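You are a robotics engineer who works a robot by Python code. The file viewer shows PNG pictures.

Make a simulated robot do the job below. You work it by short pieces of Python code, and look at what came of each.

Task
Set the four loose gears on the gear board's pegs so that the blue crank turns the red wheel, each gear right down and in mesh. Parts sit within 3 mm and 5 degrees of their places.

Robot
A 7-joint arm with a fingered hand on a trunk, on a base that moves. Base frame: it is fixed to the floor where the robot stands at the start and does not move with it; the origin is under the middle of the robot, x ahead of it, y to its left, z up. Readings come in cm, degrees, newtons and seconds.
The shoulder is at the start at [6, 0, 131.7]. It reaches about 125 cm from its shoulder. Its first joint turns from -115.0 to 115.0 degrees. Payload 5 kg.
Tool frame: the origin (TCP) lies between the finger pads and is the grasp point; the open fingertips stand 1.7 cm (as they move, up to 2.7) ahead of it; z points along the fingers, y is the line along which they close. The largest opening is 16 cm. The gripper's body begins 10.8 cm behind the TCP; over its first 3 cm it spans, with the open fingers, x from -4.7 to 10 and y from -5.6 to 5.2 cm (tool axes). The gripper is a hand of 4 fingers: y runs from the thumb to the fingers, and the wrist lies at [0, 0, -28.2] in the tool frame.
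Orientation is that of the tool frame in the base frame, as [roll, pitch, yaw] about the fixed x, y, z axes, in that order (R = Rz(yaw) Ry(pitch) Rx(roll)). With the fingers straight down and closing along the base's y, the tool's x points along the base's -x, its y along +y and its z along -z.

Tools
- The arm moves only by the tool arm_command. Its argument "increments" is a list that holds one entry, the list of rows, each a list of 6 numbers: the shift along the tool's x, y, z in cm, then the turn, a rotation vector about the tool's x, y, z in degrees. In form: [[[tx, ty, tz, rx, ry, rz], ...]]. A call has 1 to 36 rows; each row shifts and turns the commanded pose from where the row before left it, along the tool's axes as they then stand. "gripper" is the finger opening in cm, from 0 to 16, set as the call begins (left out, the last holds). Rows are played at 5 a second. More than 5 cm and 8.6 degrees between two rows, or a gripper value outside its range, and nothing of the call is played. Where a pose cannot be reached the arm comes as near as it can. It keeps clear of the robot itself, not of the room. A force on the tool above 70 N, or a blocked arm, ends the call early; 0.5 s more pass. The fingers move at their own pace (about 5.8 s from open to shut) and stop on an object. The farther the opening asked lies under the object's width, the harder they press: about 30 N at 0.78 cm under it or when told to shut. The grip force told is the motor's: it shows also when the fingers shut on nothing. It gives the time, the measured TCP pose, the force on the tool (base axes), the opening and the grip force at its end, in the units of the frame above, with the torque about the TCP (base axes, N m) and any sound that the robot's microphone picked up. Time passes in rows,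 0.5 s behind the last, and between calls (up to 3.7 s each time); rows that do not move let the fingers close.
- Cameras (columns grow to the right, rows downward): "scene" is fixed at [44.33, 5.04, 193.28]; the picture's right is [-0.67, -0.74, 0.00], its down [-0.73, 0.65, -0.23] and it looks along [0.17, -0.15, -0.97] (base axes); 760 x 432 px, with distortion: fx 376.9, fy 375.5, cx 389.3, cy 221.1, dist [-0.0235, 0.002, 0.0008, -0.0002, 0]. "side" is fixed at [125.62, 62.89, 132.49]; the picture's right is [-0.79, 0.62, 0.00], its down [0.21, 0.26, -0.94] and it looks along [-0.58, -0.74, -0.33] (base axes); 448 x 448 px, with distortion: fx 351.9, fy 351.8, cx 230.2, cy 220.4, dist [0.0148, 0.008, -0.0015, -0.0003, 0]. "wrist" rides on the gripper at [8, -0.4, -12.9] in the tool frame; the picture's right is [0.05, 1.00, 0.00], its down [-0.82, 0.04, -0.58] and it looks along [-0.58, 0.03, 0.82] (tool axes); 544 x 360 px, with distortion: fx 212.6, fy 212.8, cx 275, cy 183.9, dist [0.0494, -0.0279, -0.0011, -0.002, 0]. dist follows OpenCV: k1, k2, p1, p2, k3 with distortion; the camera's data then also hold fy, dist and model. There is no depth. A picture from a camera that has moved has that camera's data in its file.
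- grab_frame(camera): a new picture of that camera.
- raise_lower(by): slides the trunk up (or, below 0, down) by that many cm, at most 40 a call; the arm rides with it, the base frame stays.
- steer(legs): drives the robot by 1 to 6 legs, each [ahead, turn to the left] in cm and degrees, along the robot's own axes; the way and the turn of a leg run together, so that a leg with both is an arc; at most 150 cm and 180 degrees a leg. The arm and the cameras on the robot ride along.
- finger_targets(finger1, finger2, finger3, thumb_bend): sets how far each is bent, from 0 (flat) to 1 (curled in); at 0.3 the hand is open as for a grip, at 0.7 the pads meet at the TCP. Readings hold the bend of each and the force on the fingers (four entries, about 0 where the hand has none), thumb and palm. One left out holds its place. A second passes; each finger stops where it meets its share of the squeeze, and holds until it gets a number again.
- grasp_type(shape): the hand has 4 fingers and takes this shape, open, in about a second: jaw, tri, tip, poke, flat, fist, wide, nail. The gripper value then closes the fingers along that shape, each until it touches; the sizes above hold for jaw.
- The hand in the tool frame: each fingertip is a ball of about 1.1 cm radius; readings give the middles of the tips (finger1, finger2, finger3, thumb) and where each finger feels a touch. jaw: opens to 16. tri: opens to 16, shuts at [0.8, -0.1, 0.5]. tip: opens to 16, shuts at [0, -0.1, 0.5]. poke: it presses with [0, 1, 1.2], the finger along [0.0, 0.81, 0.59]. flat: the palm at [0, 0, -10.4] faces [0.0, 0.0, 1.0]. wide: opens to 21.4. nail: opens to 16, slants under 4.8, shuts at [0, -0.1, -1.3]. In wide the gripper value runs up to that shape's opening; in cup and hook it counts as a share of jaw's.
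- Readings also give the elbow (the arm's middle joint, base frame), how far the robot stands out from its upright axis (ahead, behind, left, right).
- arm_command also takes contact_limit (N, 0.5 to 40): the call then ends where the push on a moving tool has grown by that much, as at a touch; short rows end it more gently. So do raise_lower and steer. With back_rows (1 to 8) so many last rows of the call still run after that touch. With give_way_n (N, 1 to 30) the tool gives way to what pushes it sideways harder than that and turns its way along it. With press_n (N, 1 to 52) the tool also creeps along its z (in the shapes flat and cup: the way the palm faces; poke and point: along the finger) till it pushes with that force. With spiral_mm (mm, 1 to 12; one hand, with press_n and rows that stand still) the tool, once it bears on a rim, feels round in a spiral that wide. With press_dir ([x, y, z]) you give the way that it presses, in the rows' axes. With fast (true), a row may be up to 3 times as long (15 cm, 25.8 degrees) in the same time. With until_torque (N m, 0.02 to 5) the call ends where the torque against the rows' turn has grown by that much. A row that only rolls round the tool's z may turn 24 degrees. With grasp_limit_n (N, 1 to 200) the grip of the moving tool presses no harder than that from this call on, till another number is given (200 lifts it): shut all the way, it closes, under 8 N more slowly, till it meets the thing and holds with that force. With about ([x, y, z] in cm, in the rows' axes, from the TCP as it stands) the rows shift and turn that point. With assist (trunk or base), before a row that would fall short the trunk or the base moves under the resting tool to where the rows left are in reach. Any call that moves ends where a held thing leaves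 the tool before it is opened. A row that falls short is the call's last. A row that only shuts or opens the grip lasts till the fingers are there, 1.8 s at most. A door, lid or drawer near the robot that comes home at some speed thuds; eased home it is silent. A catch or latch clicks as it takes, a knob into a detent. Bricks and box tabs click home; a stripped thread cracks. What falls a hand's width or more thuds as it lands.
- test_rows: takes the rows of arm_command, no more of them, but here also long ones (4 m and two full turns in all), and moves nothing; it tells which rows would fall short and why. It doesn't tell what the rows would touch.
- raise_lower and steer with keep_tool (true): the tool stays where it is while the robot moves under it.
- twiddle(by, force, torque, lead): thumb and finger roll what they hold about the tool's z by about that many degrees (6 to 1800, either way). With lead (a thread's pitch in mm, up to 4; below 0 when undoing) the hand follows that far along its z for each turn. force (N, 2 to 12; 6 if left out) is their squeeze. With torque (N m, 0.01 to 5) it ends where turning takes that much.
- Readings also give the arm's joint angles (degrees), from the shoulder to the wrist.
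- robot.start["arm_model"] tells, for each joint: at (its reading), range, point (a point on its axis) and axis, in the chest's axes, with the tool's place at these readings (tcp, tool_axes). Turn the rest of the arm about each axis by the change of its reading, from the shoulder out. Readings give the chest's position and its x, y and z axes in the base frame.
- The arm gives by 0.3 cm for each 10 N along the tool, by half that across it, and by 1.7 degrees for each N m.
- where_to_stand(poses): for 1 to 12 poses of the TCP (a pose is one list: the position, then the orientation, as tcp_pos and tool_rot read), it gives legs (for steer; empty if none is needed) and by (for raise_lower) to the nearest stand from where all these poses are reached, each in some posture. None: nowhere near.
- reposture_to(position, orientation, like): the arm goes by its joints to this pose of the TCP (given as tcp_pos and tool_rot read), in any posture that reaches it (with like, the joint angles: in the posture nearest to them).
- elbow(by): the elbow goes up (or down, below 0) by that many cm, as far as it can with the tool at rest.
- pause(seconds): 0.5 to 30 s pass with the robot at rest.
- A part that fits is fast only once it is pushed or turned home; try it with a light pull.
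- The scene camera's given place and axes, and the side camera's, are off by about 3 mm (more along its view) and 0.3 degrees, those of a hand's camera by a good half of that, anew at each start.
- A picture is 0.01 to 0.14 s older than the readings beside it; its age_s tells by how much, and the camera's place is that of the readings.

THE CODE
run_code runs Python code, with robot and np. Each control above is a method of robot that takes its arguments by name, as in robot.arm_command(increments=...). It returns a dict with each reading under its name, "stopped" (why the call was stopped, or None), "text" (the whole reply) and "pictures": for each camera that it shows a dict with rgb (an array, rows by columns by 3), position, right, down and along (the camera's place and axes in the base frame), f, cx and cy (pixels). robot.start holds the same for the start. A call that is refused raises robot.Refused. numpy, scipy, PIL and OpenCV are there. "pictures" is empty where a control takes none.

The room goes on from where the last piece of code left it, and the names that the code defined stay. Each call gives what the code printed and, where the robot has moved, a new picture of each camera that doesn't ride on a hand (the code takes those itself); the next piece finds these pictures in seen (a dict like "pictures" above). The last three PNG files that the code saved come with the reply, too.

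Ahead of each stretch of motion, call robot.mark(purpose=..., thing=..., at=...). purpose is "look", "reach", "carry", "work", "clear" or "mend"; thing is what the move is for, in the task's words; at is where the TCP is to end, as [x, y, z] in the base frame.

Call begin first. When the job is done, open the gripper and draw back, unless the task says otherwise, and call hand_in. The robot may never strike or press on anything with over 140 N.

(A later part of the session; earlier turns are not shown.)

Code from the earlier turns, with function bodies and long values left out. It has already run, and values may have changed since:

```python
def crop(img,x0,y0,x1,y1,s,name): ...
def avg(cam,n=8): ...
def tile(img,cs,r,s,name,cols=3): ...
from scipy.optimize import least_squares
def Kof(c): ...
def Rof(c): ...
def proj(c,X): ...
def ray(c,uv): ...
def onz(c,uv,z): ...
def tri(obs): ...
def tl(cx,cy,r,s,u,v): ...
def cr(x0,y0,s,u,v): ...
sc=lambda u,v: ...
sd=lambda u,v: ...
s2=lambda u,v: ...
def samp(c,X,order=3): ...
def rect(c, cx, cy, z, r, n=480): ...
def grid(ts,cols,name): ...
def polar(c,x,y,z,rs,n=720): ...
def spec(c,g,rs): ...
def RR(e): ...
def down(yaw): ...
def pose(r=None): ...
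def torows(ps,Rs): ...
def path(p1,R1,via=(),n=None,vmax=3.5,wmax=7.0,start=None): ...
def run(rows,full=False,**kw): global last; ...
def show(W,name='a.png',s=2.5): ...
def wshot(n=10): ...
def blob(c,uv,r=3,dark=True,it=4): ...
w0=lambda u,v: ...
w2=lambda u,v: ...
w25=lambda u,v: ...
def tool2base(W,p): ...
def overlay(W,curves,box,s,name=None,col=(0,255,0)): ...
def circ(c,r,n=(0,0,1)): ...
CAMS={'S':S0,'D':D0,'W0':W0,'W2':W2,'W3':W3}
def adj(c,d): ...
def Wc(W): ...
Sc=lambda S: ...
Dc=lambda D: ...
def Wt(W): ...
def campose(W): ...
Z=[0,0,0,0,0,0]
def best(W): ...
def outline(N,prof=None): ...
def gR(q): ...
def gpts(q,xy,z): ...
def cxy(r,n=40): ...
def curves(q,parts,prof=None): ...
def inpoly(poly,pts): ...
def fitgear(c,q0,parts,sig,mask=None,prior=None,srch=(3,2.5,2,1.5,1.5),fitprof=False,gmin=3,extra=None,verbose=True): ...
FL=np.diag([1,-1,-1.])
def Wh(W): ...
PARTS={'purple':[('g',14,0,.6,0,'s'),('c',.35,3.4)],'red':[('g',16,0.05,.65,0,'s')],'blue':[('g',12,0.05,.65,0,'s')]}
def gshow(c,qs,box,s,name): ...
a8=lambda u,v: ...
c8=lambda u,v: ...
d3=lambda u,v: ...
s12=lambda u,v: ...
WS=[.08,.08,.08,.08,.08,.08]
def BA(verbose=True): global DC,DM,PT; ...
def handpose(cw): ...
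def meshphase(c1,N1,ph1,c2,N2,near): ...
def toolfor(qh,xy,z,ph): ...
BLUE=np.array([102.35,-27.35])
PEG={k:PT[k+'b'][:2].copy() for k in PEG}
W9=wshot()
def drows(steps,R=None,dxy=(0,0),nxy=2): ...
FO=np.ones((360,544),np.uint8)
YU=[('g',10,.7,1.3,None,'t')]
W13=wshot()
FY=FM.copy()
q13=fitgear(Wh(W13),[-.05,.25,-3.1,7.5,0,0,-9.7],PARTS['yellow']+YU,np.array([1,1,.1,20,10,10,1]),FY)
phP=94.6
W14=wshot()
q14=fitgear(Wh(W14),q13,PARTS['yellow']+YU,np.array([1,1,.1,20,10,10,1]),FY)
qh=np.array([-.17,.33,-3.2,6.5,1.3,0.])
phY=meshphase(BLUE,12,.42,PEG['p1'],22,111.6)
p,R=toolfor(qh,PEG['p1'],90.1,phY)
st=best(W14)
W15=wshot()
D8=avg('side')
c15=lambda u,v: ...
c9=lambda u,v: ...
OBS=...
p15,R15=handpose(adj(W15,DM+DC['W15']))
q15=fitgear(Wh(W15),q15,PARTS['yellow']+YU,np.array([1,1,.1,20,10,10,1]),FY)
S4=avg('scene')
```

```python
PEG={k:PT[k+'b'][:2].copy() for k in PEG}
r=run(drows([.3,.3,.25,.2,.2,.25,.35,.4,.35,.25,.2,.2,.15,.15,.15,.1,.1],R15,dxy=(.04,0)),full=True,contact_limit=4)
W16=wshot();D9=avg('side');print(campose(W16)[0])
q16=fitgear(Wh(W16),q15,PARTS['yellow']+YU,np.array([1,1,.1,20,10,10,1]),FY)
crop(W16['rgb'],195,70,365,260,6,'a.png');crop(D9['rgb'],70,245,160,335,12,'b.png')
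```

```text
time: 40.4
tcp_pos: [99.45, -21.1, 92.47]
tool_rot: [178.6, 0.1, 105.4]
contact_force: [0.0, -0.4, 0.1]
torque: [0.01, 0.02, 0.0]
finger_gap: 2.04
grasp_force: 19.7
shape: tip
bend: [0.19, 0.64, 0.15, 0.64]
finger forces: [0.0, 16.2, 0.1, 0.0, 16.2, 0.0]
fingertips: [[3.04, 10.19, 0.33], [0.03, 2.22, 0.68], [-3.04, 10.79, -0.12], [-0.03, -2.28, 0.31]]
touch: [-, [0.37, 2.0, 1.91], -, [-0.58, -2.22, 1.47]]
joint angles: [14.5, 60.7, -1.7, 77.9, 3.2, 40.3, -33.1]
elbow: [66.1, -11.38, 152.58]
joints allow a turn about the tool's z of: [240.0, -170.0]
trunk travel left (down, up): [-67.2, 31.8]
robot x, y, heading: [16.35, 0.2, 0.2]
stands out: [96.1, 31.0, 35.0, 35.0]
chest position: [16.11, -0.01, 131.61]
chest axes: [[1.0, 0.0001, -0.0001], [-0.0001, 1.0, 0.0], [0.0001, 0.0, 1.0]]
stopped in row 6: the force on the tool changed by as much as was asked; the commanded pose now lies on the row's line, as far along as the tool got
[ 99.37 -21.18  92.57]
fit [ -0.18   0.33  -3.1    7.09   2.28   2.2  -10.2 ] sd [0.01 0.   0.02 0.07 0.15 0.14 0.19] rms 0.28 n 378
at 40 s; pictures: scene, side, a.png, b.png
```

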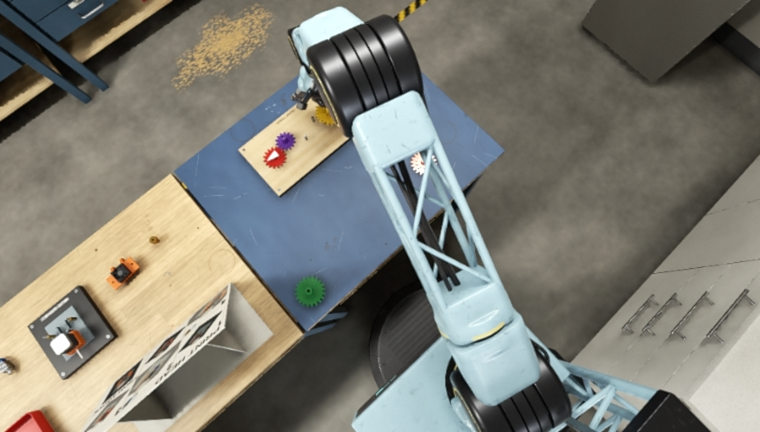

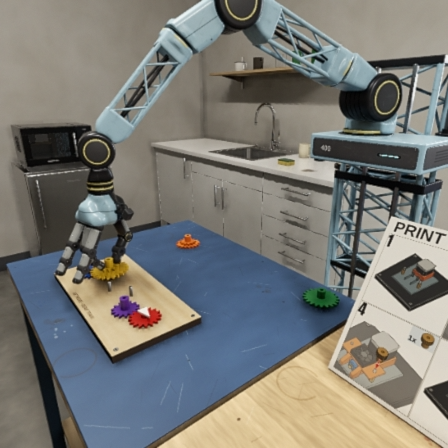

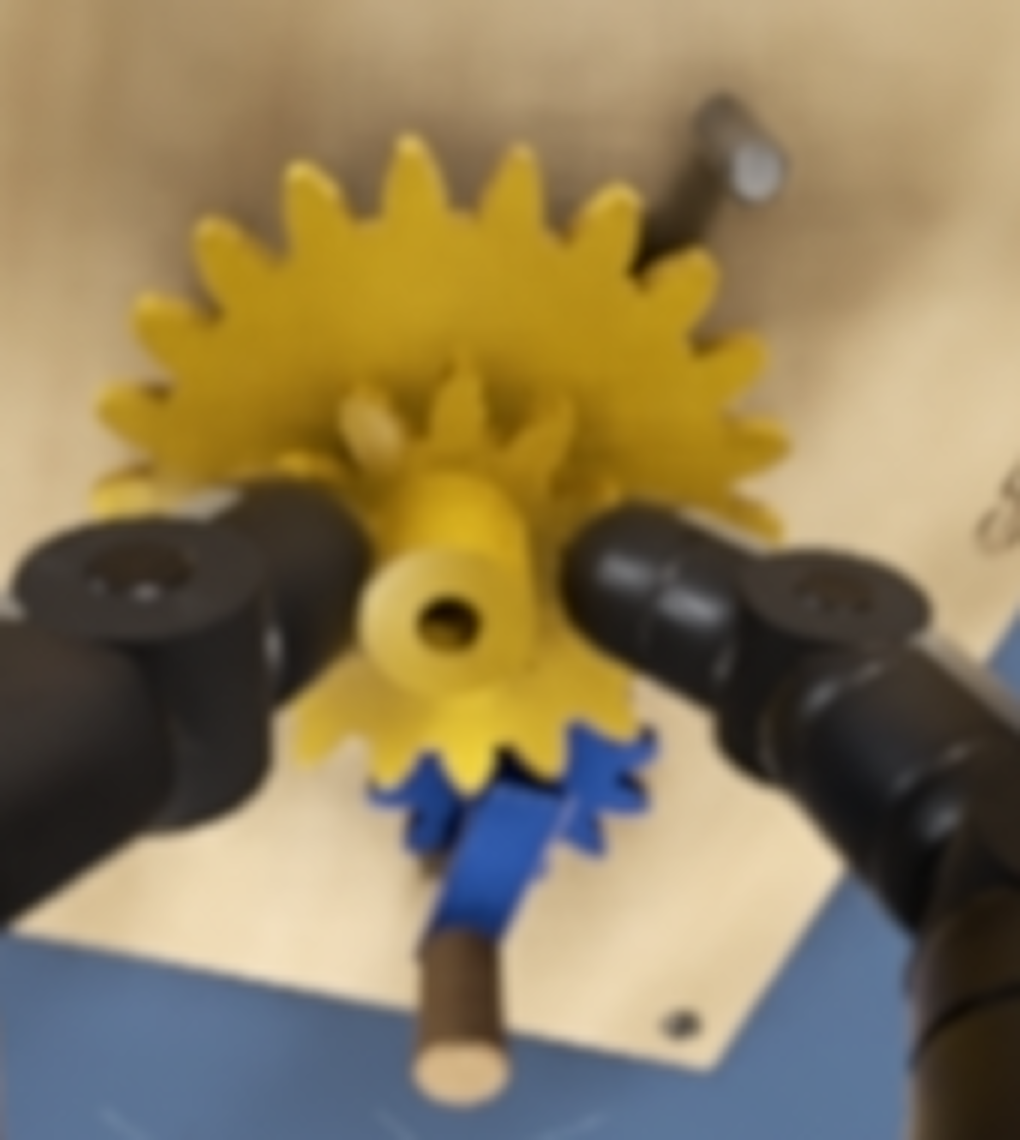

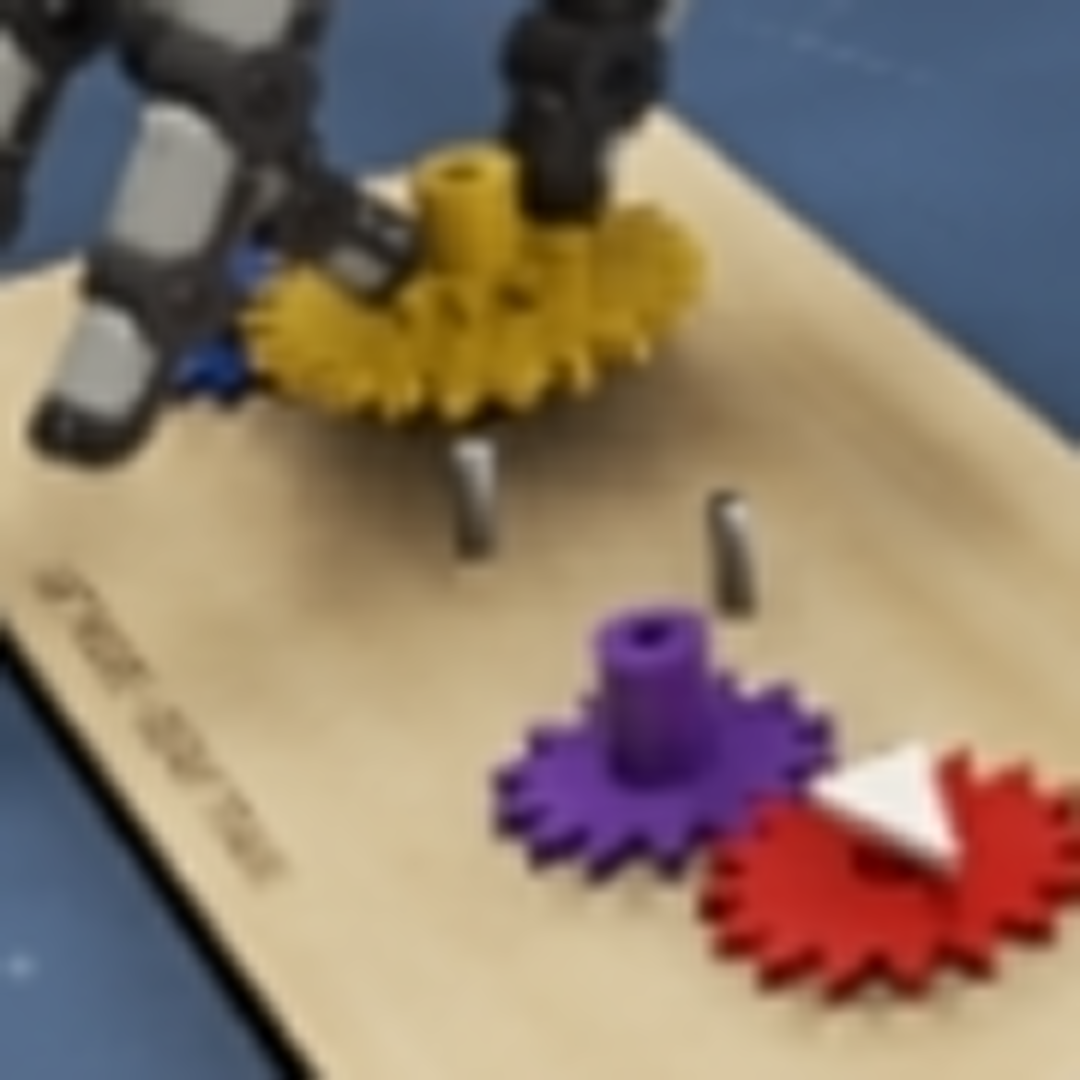

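```python
def resect(W,obs):
    def res(d): return np.r_[d/WS,((proj(adj(W,DM+d),[PT[o[0]] for o in obs])-np.array([o[1] for o in obs]))/np.array([o[2] for o in obs])[:,None]).ravel()]
    s=least_squares(res,np.zeros(6));c=adj(W,DM+s.x);p,R=handpose(c)
    print('resect',s.x,'res',(proj(c,[PT[o[0]] for o in obs])-np.array([o[1] for o in obs])).ravel(),'tcp',p,R.as_euler('xyz',degrees=True));return c,p,R
a16=lambda u,v:cr(195,70,6,u,v)
c16,p16,R16=resect(W16,[('p2t',a16(757,171),.4),('p2b',a16(720,118),.6),('s1',a16(682,1024),.3),('c1',a16(712,1072),.6),('knob',a16(461,1073),.5)])
print('bottom',p16+R16.apply(FL@np.array([-.22,.33,-3.2])),'peg',PEG['p1'])
print(tri([(c16,a16(449,625)),(Dc(D9),cr(70,245,12,462,171))]))
qd=fitgear(Dc(D9),[*(p16+R16.apply(FL@q16[:3])),phY,0,0],PARTS['yellow'],np.array([.1,.02,1,20,5,5]),srch=(1.5,1,1))
```

```text
resect [-0.07 -0.14 -0.01 -0.03  0.    0.03] res [-0.37 -0.6   0.2   0.92  0.01  0.09  0.3  -0.04  0.18 -0.23] tcp [ 99.26 -21.08  92.49] [178.67   0.13 105.52]
bottom [ 99.07 -21.36  89.29] peg [ 98.9  -21.47]
(array([ 99.12, -21.34,  92.49]), [array([-0.11, -0.14]), array([-0.05, -0.02])])
fit [ 99.08 -21.33  89.24 112.37  -1.96   0.77] sd [0.03 0.02 0.02 0.53 0.36 0.43] rms 0.11 n 292
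at 40 s; pictures: none, as the robot has not moved
```

```python
r=run(drows([-.02,0,.08,.12,.15,.2,.3,.35,.35,.3,.25,.2,.2,.15,.15,.15,.1,.1],R16,dxy=(-.18,-.11)),full=True,contact_limit=4)
W17=wshot();D10=avg('side');print(campose(W17)[0])
q17=fitgear(Wh(W17),q16,PARTS['yellow']+YU,np.array([1,1,.1,20,10,10,1]),FY)
crop(W17['rgb'],195,70,365,270,6,'a.png');crop(D10['rgb'],70,245,160,335,12,'b.png')
```

```text
time: 44.2
tcp_pos: [99.23, -21.19, 89.96]
tool_rot: [178.6, 0.1, 105.4]
contact_force: [-0.8, -0.3, 1.1]
torque: [-0.01, -0.02, 0.03]
finger_gap: 2.04
grasp_force: 19.1
shape: tip
bend: [0.19, 0.64, 0.15, 0.64]
finger forces: [0.0, 16.4, 0.1, 0.0, 17.0, 0.0]
fingertips: [[3.04, 10.19, 0.33], [0.03, 2.22, 0.68], [-3.04, 10.79, -0.12], [-0.03, -2.28, 0.31]]
touch: [-, [0.36, 1.99, 1.87], -, [-0.53, -2.36, 1.52]]
joint angles: [14.7, 62.8, -1.5, 77.4, 3.1, 38.7, -33.2]
elbow: [66.96, -12.01, 150.69]
joints allow a turn about the tool's z of: [240.0, -170.0]
trunk travel left (down, up): [-67.2, 31.8]
robot x, y, heading: [16.35, 0.2, 0.2]
stands out: [95.9, 31.0, 35.0, 35.0]
chest position: [16.1, -0.01, 131.61]
chest axes: [[1.0, 0.0001, -0.0001], [-0.0001, 1.0, 0.0], [0.0001, 0.0, 1.0]]
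stopped in row 16: the force on the tool changed by as much as was asked; the commanded pose now lies on the row's line, as far along as the tool got
[ 99.12 -21.17  89.96]
fit [ -0.2    0.33  -3.09   7.23   1.98   1.69 -10.09] sd [0.01 0.   0.02 0.07 0.16 0.16 0.2 ] rms 0.34 n 362
at 44 s; pictures: scene, side, a.png, b.png
```

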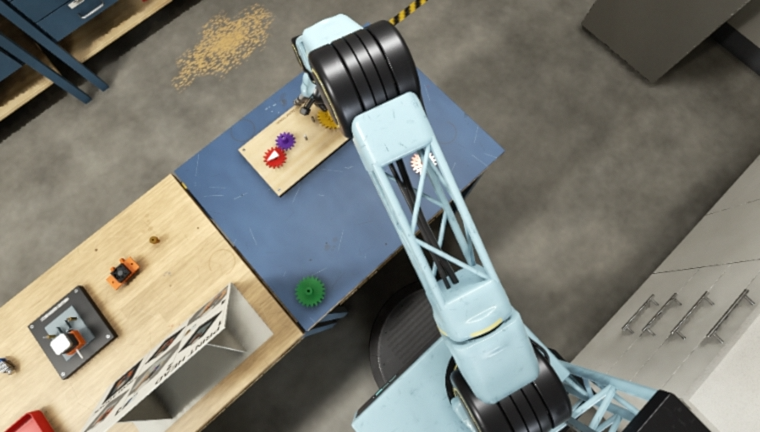

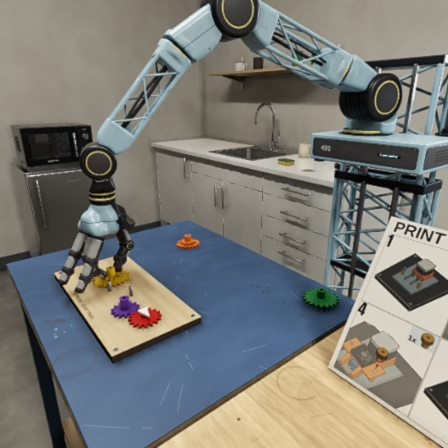

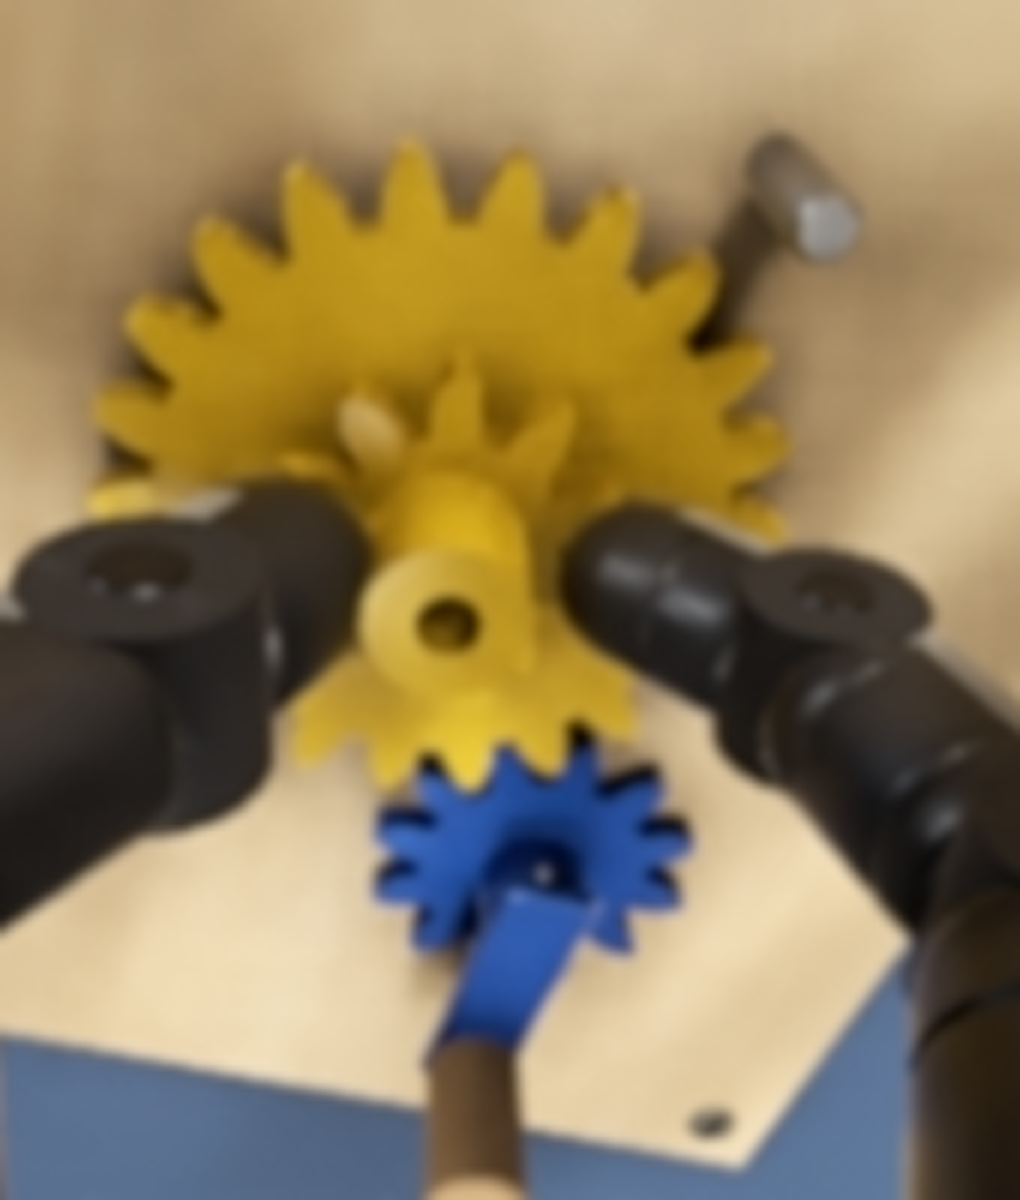

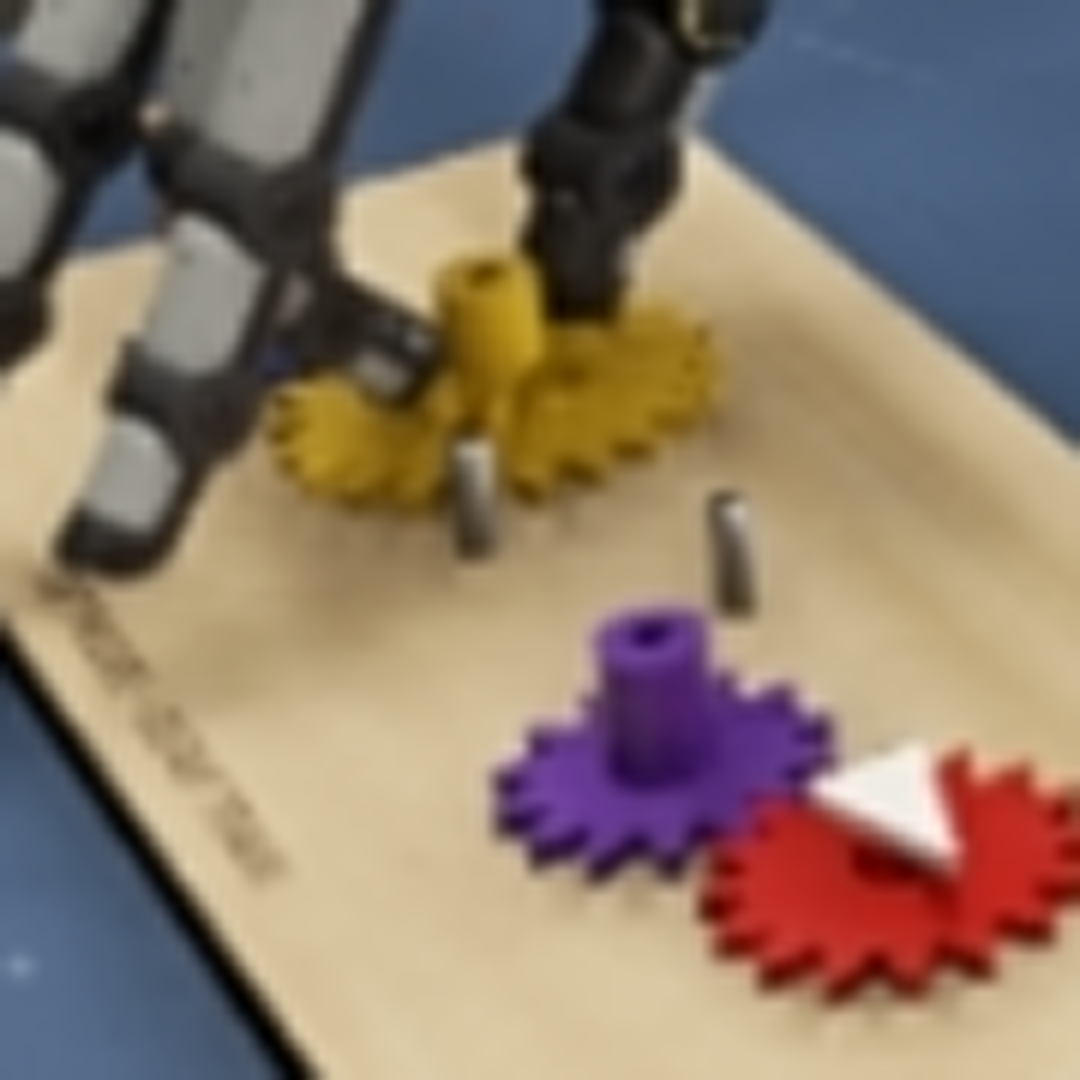

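```python
p17,R17=best(W17)
robot.mark(purpose='clear',thing='yellow gear',at=[float(p17[0]),float(p17[1]),93.5])
r=run([Z,Z],gripper=4.2)
R=down(122);h=PT['orange'];p=h.copy();p[2]=92.0
robot.mark(purpose='reach',thing='orange gear',at=[float(h[0]),float(h[1]),88.3])
r=run(path(p,R,via=[[p17[0],p17[1],99],[p17[0]-3,p17[1],97],[p[0]+2,p[1],98]],n=15,start=(p17,R17)))
W18=wshot();S5=avg('scene');D11=avg('side');show(W18,'b.png');print(campose(W18)[0])
PARTS['orange']=[('g',18,0,.6,0,'s'),('c',.35,3.3)];OU=[('g',12,.7,1.3,None,'t')]
qo=fitgear(Wc(W18),[*h[:2],84.8,122,0,0,0],PARTS['orange']+OU,np.array([1,1,.01,20,1,1,20]),FO)
gshow(Wc(W18),[(qo,PARTS['orange']+OU)],(205,65,340,195),8,'a.png');crop(D11['rgb'],70,245,160,335,12,'c.png')
fitgear(Sc(S5),[*PEG['p1'],86.55,112,0,0],PARTS['yellow'],np.array([.1,.1,.01,20,.05,.05]),srch=(1.5,1,1));
```

```text
{'time': 45.7, 'tcp_pos': [99.03, -21.23, 89.9], 'tool_rot': [178.6, 0.1, 105.4], 'contact_force': [-0.3, 0.8, -0.3], 'torque': [-0.02, 0.03, -0.04], 'finger_gap': 4.2, 'grasp_force': 0.1, 'finger forces': [0.1, 0.0, 0.0, 0.0, 0.0, 0.0], 'fingertips': [[2.99, 12.43, -1.42], [0.0, 3.14, 0.75], [-2.94, 11.87, -0.95], [-0.04, -3.39, 0.36]], 'joint angles': [14.7, 62.7, -1.5, 77.5, 3.1, 38.6, -33.2], 'stopped': None}
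{'time': 49.2, 'tcp_pos': [68.6, -32.12, 91.96], 'tool_rot': [179.7, -0.2, 121.7], 'contact_force': [0.3, 0.6, -0.5], 'torque': [0.0, 0.01, -0.01], 'finger_gap': 4.2, 'grasp_force': 0.0, 'finger forces': [0.0, 0.0, 0.0, 0.0, 0.0, 0.0], 'fingertips': [[2.99, 12.43, -1.42], [0.0, 3.14, 0.75], [-2.94, 11.87, -0.95], [-0.04, -3.39, 0.36]], 'joint angles': [37.6, 46.3, 3.3, 117.0, -6.7, 17.0, -60.6], 'stopped': None}
[ 68.51 -32.04  91.99]
fit [ 68.81 -32.17  84.97 122.18  -1.14  -0.75   0.27] sd [0.01 0.01 0.02 0.07 0.18 0.17 0.13] rms 0.36 n 614 
fit [ 98.96 -21.49  86.55 113.05  -0.    -0.  ] sd [0.02 0.02 0.01 0.26 0.05 0.05] rms 0.15 n 376
at 49 s; pictures: scene, side, b.png, a.png, c.png
```

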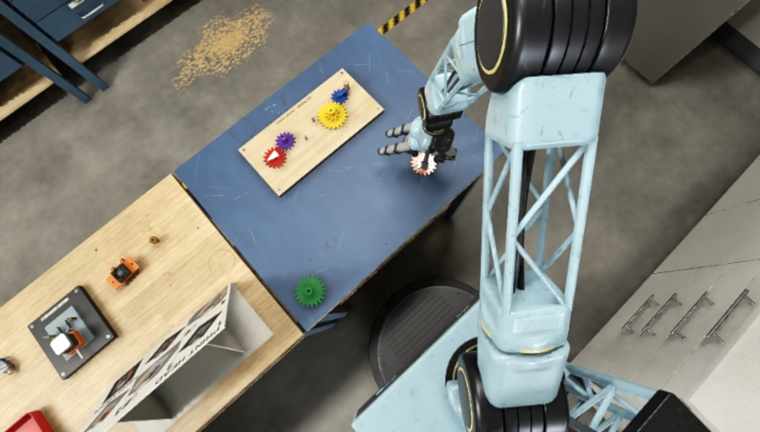

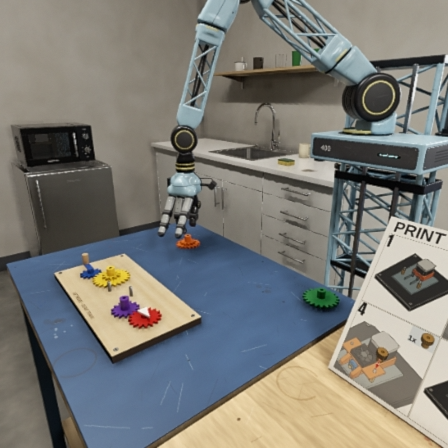

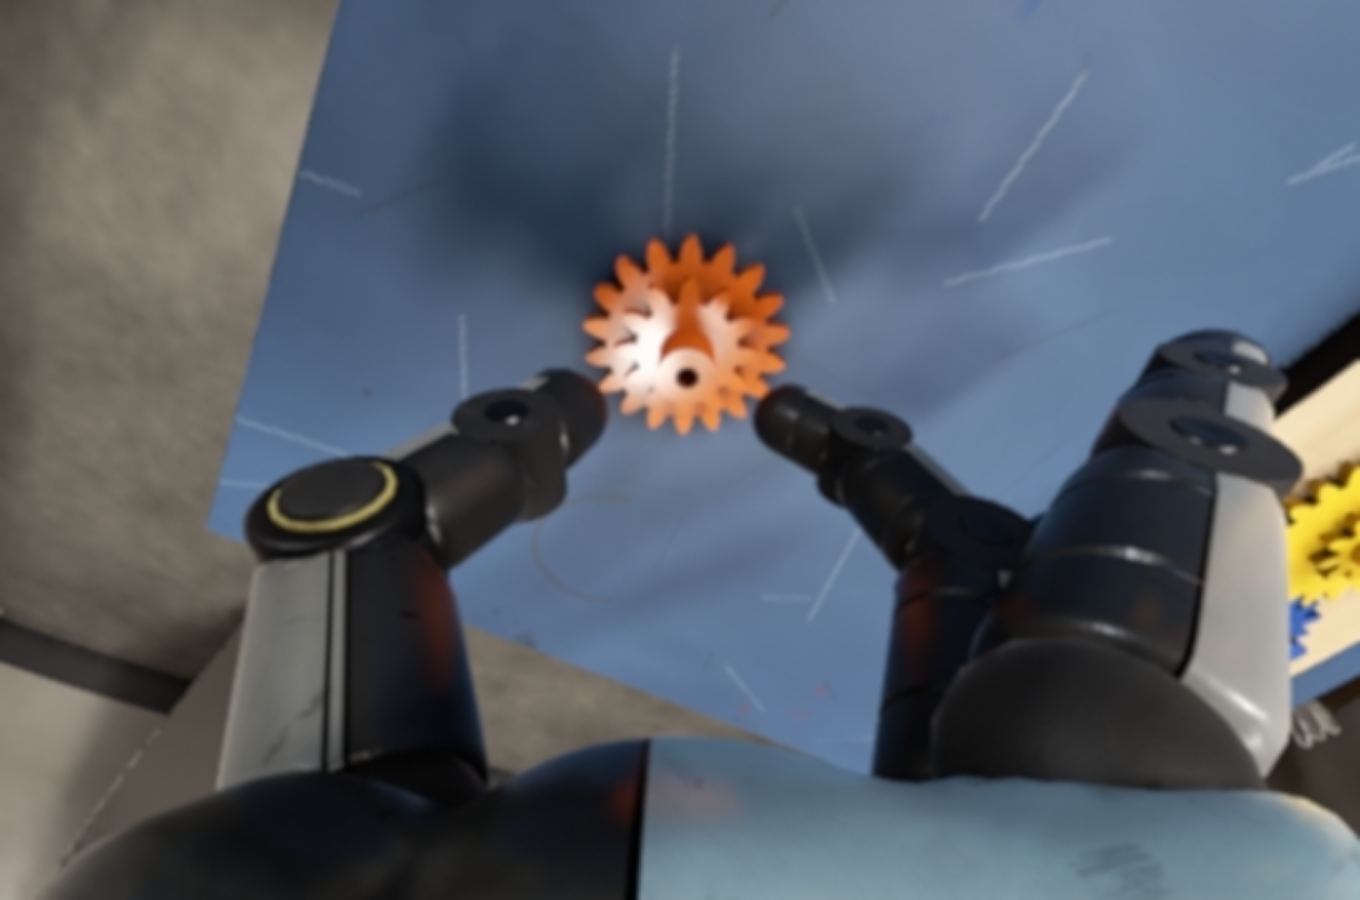

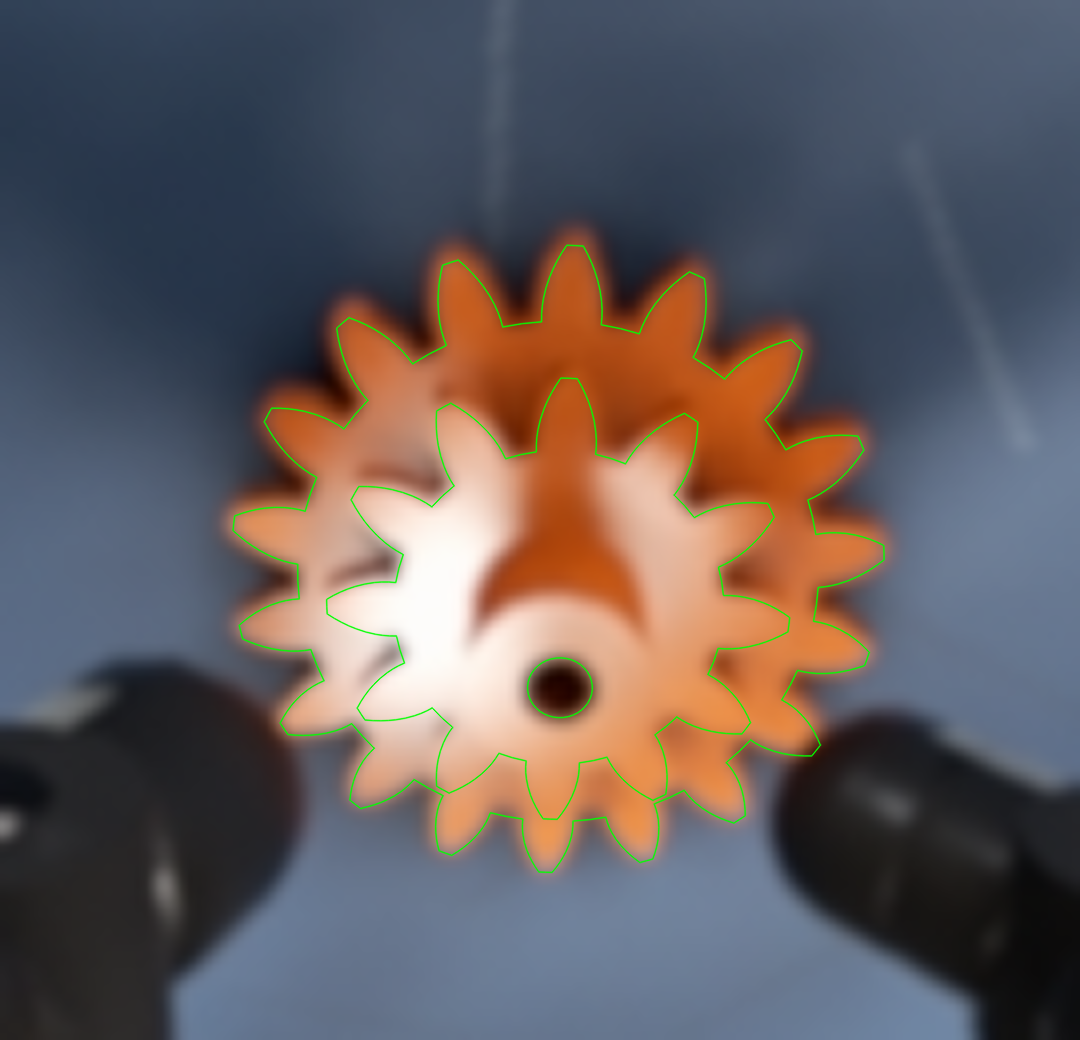

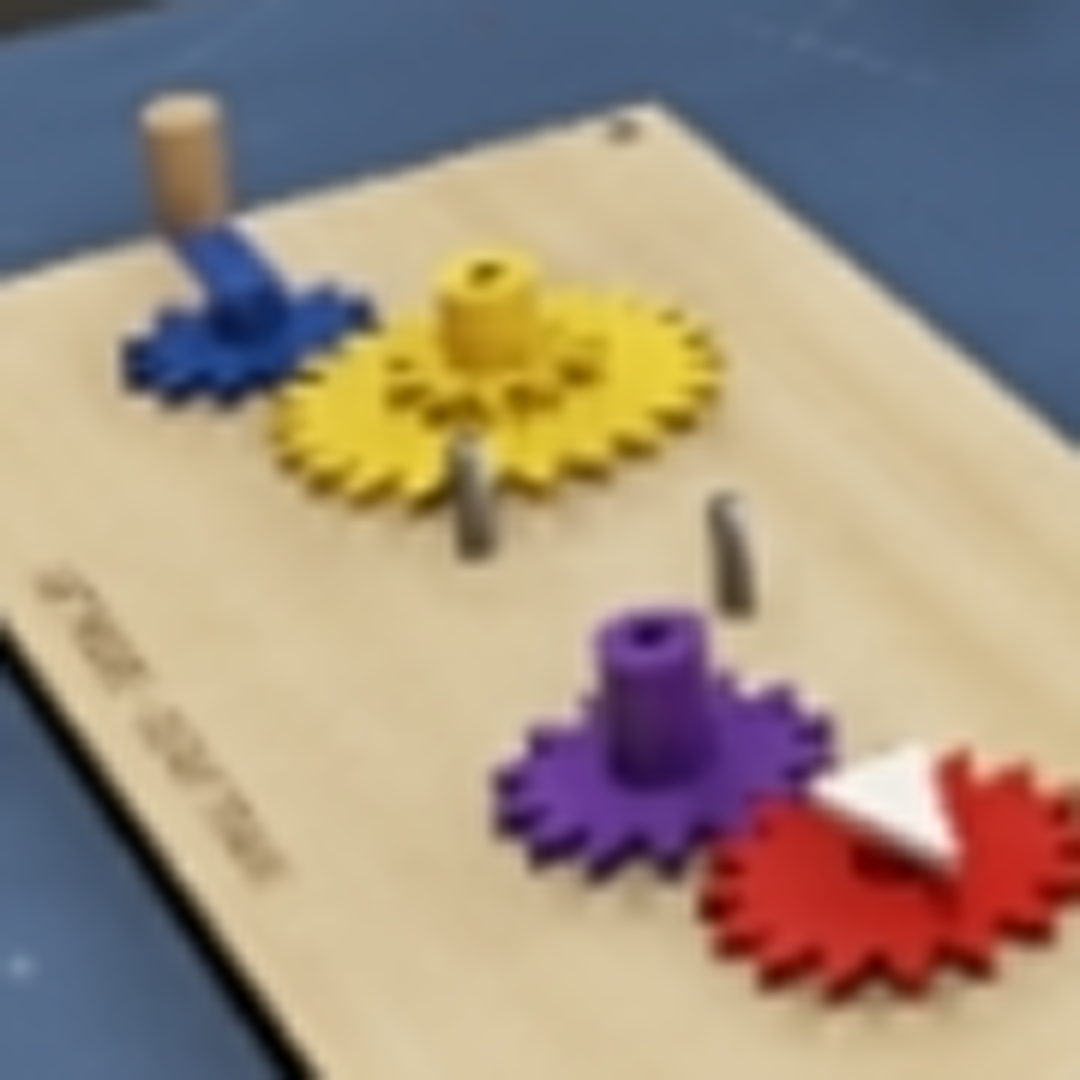

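```python
p18,R18=campose(W18)
h=onz(Wc(W18),cr(205,65,8,560,688),88.17);print(h)
R=RR([178,0,122]);p=h-R.apply([0,0,.3]);p[2]=88.75
r=run(path(p,R,via=[[p[0],p[1],91]],n=6,start=(p18,R18)),gripper=2.6)
W19=wshot();p19,R19=campose(W19);print(p19)
q19=fitgear(Wh(W19),[0,0,-3.8,0,2,0,0],PARTS['orange']+OU,np.array([1,1,.1,20,1,1,1]),FY,srch=(4,3,2.5,2,1.5,1.5))
print(gpts(q19[:6],np.zeros((1,2)),3.3))
gshow(Wh(W19),[(q19,PARTS['orange']+OU)],(195,75,355,205),8,'b.png');
```

```text
[ 68.8  -32.14  88.17]
{'time': 50.9, 'tcp_pos': [68.99, -32.1, 88.88], 'tool_rot': [178.1, -0.1, 122.2], 'contact_force': [-0.2, 0.8, -0.9], 'torque': [-0.01, 0.01, -0.01], 'finger_gap': 2.48, 'grasp_force': 0.0, 'finger forces': [0.1, 0.0, 0.0, 0.0, 0.1, 0.1], 'fingertips': [[3.0, 12.54, -1.53], [-0.03, 2.34, 0.66], [-2.98, 12.49, -1.54], [0.03, -2.53, 0.55]], 'joint angles': [39.0, 50.0, 4.4, 116.1, -7.1, 13.5, -61.5], 'stopped': None}
[ 68.9  -32.04  88.77]
fit [ 0.13  0.23 -3.58  0.03  1.64  0.66  0.49] sd [0.01 0.01 0.02 0.13 0.2  0.24 0.14] rms 0.26 n 313 
[[ 0.17  0.13 -0.28]]
at 51 s; pictures: scene, side, b.png
```

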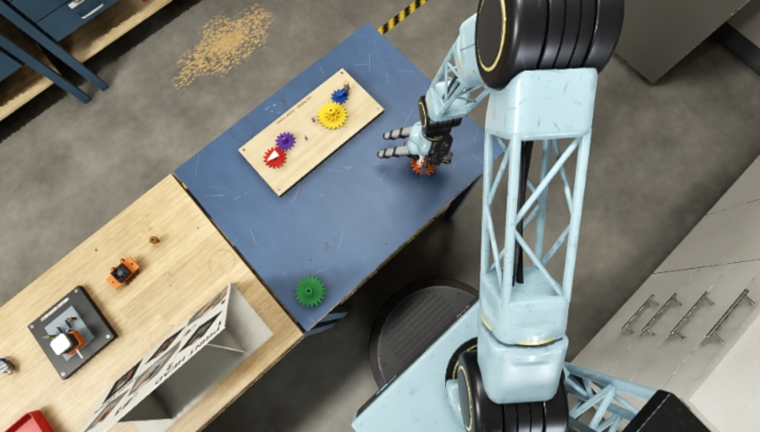

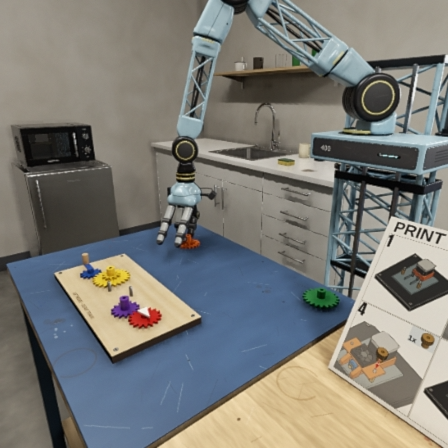

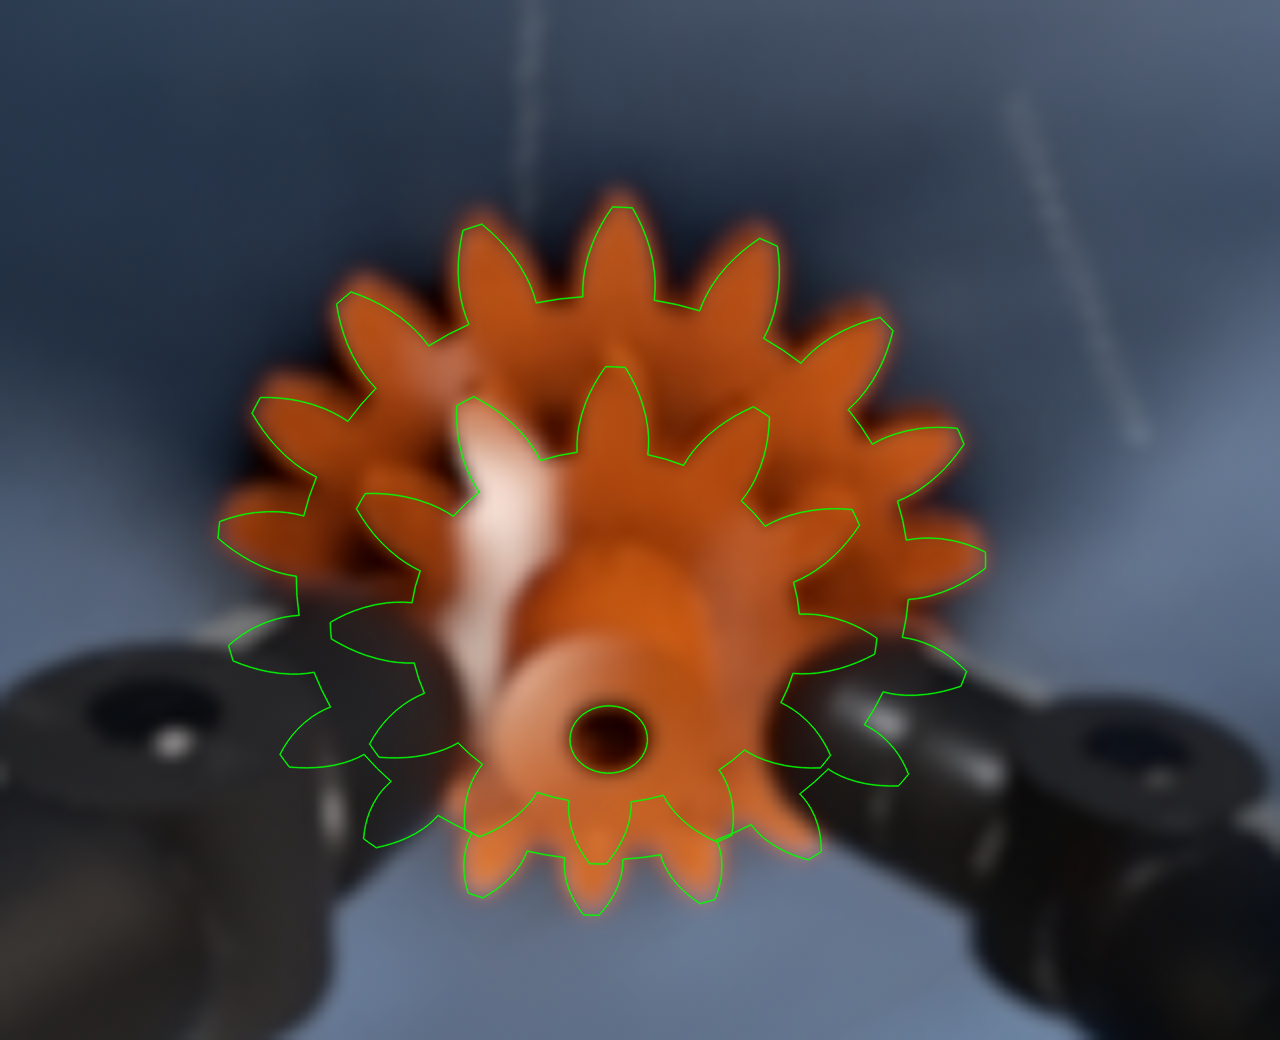

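```python
rows=drows([.15,.15,.1,.1,.1,.1,.1],R19);rows[0][0]+=.04;rows[0][1]-=.08
r=run(rows,full=True,contact_limit=2.5)
W20=wshot();print(campose(W20)[0])
q20=fitgear(Wh(W20),q19+[0,-.05,.55,0,0,0,0],PARTS['orange']+OU,np.array([1,1,.1,20,1,1,1]),FY,srch=(4,3,2.5,2,1.5,1.5))
gshow(Wh(W20),[(q20,PARTS['orange']+OU)],(195,75,355,205),8,'b.png');
```

```text
time: 52.8
tcp_pos: [68.84, -32.16, 88.21]
tool_rot: [178.1, -0.1, 122.2]
contact_force: [0.5, 0.5, -0.6]
torque: [0.02, 0.0, 0.02]
finger_gap: 2.62
grasp_force: 0.1
shape: tip
bend: [0.01, 0.63, 0.01, 0.63]
finger forces: [0.1, 0.3, 0.0, 0.1, 0.4, 0.0]
fingertips: [[3.0, 12.54, -1.53], [0.05, 2.37, 0.63], [-2.98, 12.49, -1.54], [0.03, -2.52, 0.49]]
touch: [-, [0.11, 2.16, 1.9], -, -]
joint angles: [39.0, 50.6, 4.3, 115.9, -7.2, 12.9, -61.5]
elbow: [54.19, -25.58, 160.22]
joints allow a turn about the tool's z of: [300.0, -170.0]
trunk travel left (down, up): [-67.2, 31.8]
robot x, y, heading: [16.35, 0.2, 0.2]
stands out: [66.7, 31.0, 35.0, 38.7]
chest position: [16.1, -0.03, 131.61]
chest axes: [[1.0, 0.0, 0.0], [0.0, 1.0, 0.0002], [0.0, -0.0002, 1.0]]
stopped in row 7: the force on the tool changed by as much as was asked; the commanded pose now lies on the row's line, as far along as the tool got
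[ 68.91 -32.14  88.15]
fit [ 0.08  0.13 -3.04 -0.16  2.37  0.31  0.25] sd [0.01 0.01 0.02 0.11 0.19 0.2  0.15] rms 0.31 n 301
at 53 s; pictures: scene, side, b.png
```

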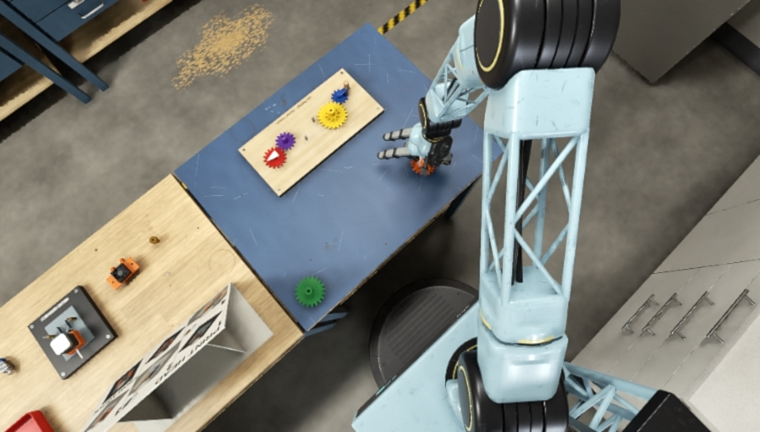

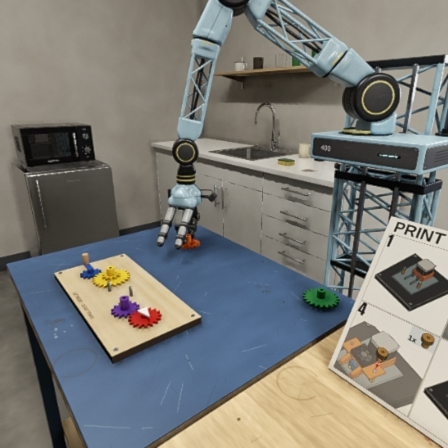

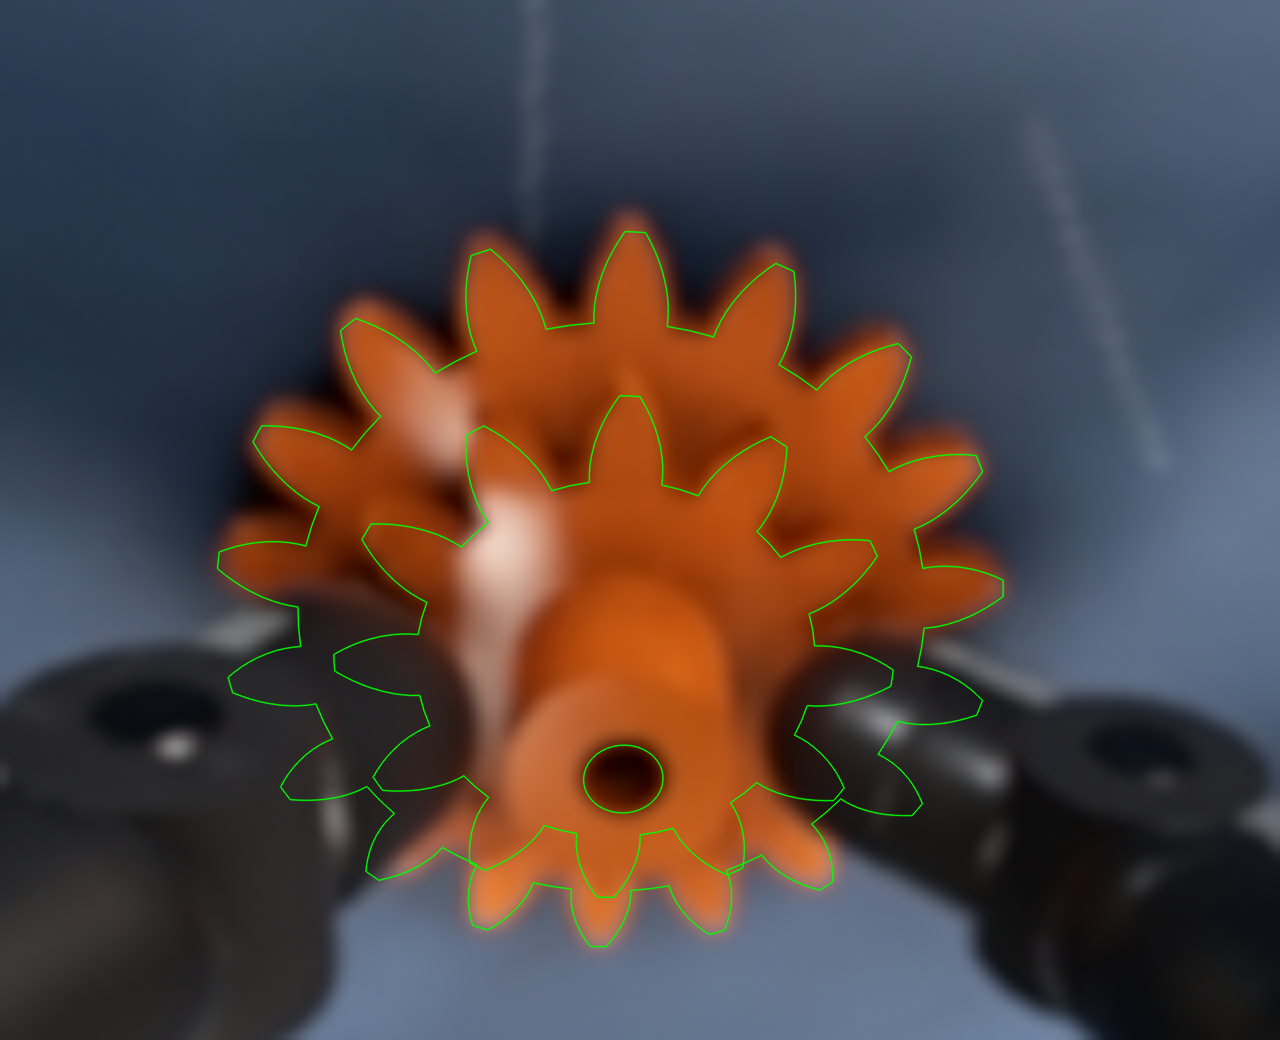

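```python
r=run([Z,Z],full=True,gripper=0,grasp_limit_n=18)
W21=wshot();print(campose(W21)[0])
q21=fitgear(Wh(W21),q20,PARTS['orange']+OU,np.array([1,1,.1,20,10,10,1]),FY,srch=(4,3,2.5,2,1.5,1.5))
gshow(Wh(W21),[(q21,PARTS['orange']+OU)],(195,75,355,205),8,'b.png');
```

```text
time: 54.4
tcp_pos: [68.83, -32.2, 88.21]
tool_rot: [178.2, -0.1, 122.2]
contact_force: [0.5, -0.7, -0.2]
mean force: [-0.05, 0.16, 0.58]
torque: [-0.05, 0.04, 0.02]
finger_gap: 2.24
grasp_force: 17.7
shape: tip
bend: [0.18, 0.68, 0.19, 0.64]
finger forces: [0.0, 19.0, 0.0, 0.0, 15.5, 0.0]
fingertips: [[3.04, 10.54, 0.04], [-0.06, 1.65, 0.34], [-2.96, 10.43, 0.0], [0.03, -2.52, 0.49]]
touch: [-, [0.08, 1.09, 0.86], -, [0.08, -2.81, 1.91]]
joint angles: [39.0, 50.6, 4.3, 115.9, -7.2, 13.0, -61.4]
elbow: [54.48, -25.7, 160.22]
joints allow a turn about the tool's z of: [300.0, -170.0]
trunk travel left (down, up): [-67.2, 31.8]
robot x, y, heading: [16.35, 0.2, 0.2]
stands out: [64.9, 31.0, 35.0, 38.8]
chest position: [16.1, -0.02, 131.61]
chest axes: [[1.0, 0.0, -0.0001], [0.0, 1.0, 0.0001], [0.0001, -0.0001, 1.0]]
[ 68.88 -32.18  88.15]
fit [ 0.15  0.04 -2.94  1.21 -1.31 -0.02  0.31] sd [0.01 0.01 0.02 0.11 0.19 0.2  0.14] rms 0.29 n 306
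at 54 s; pictures: scene, side, b.png
```

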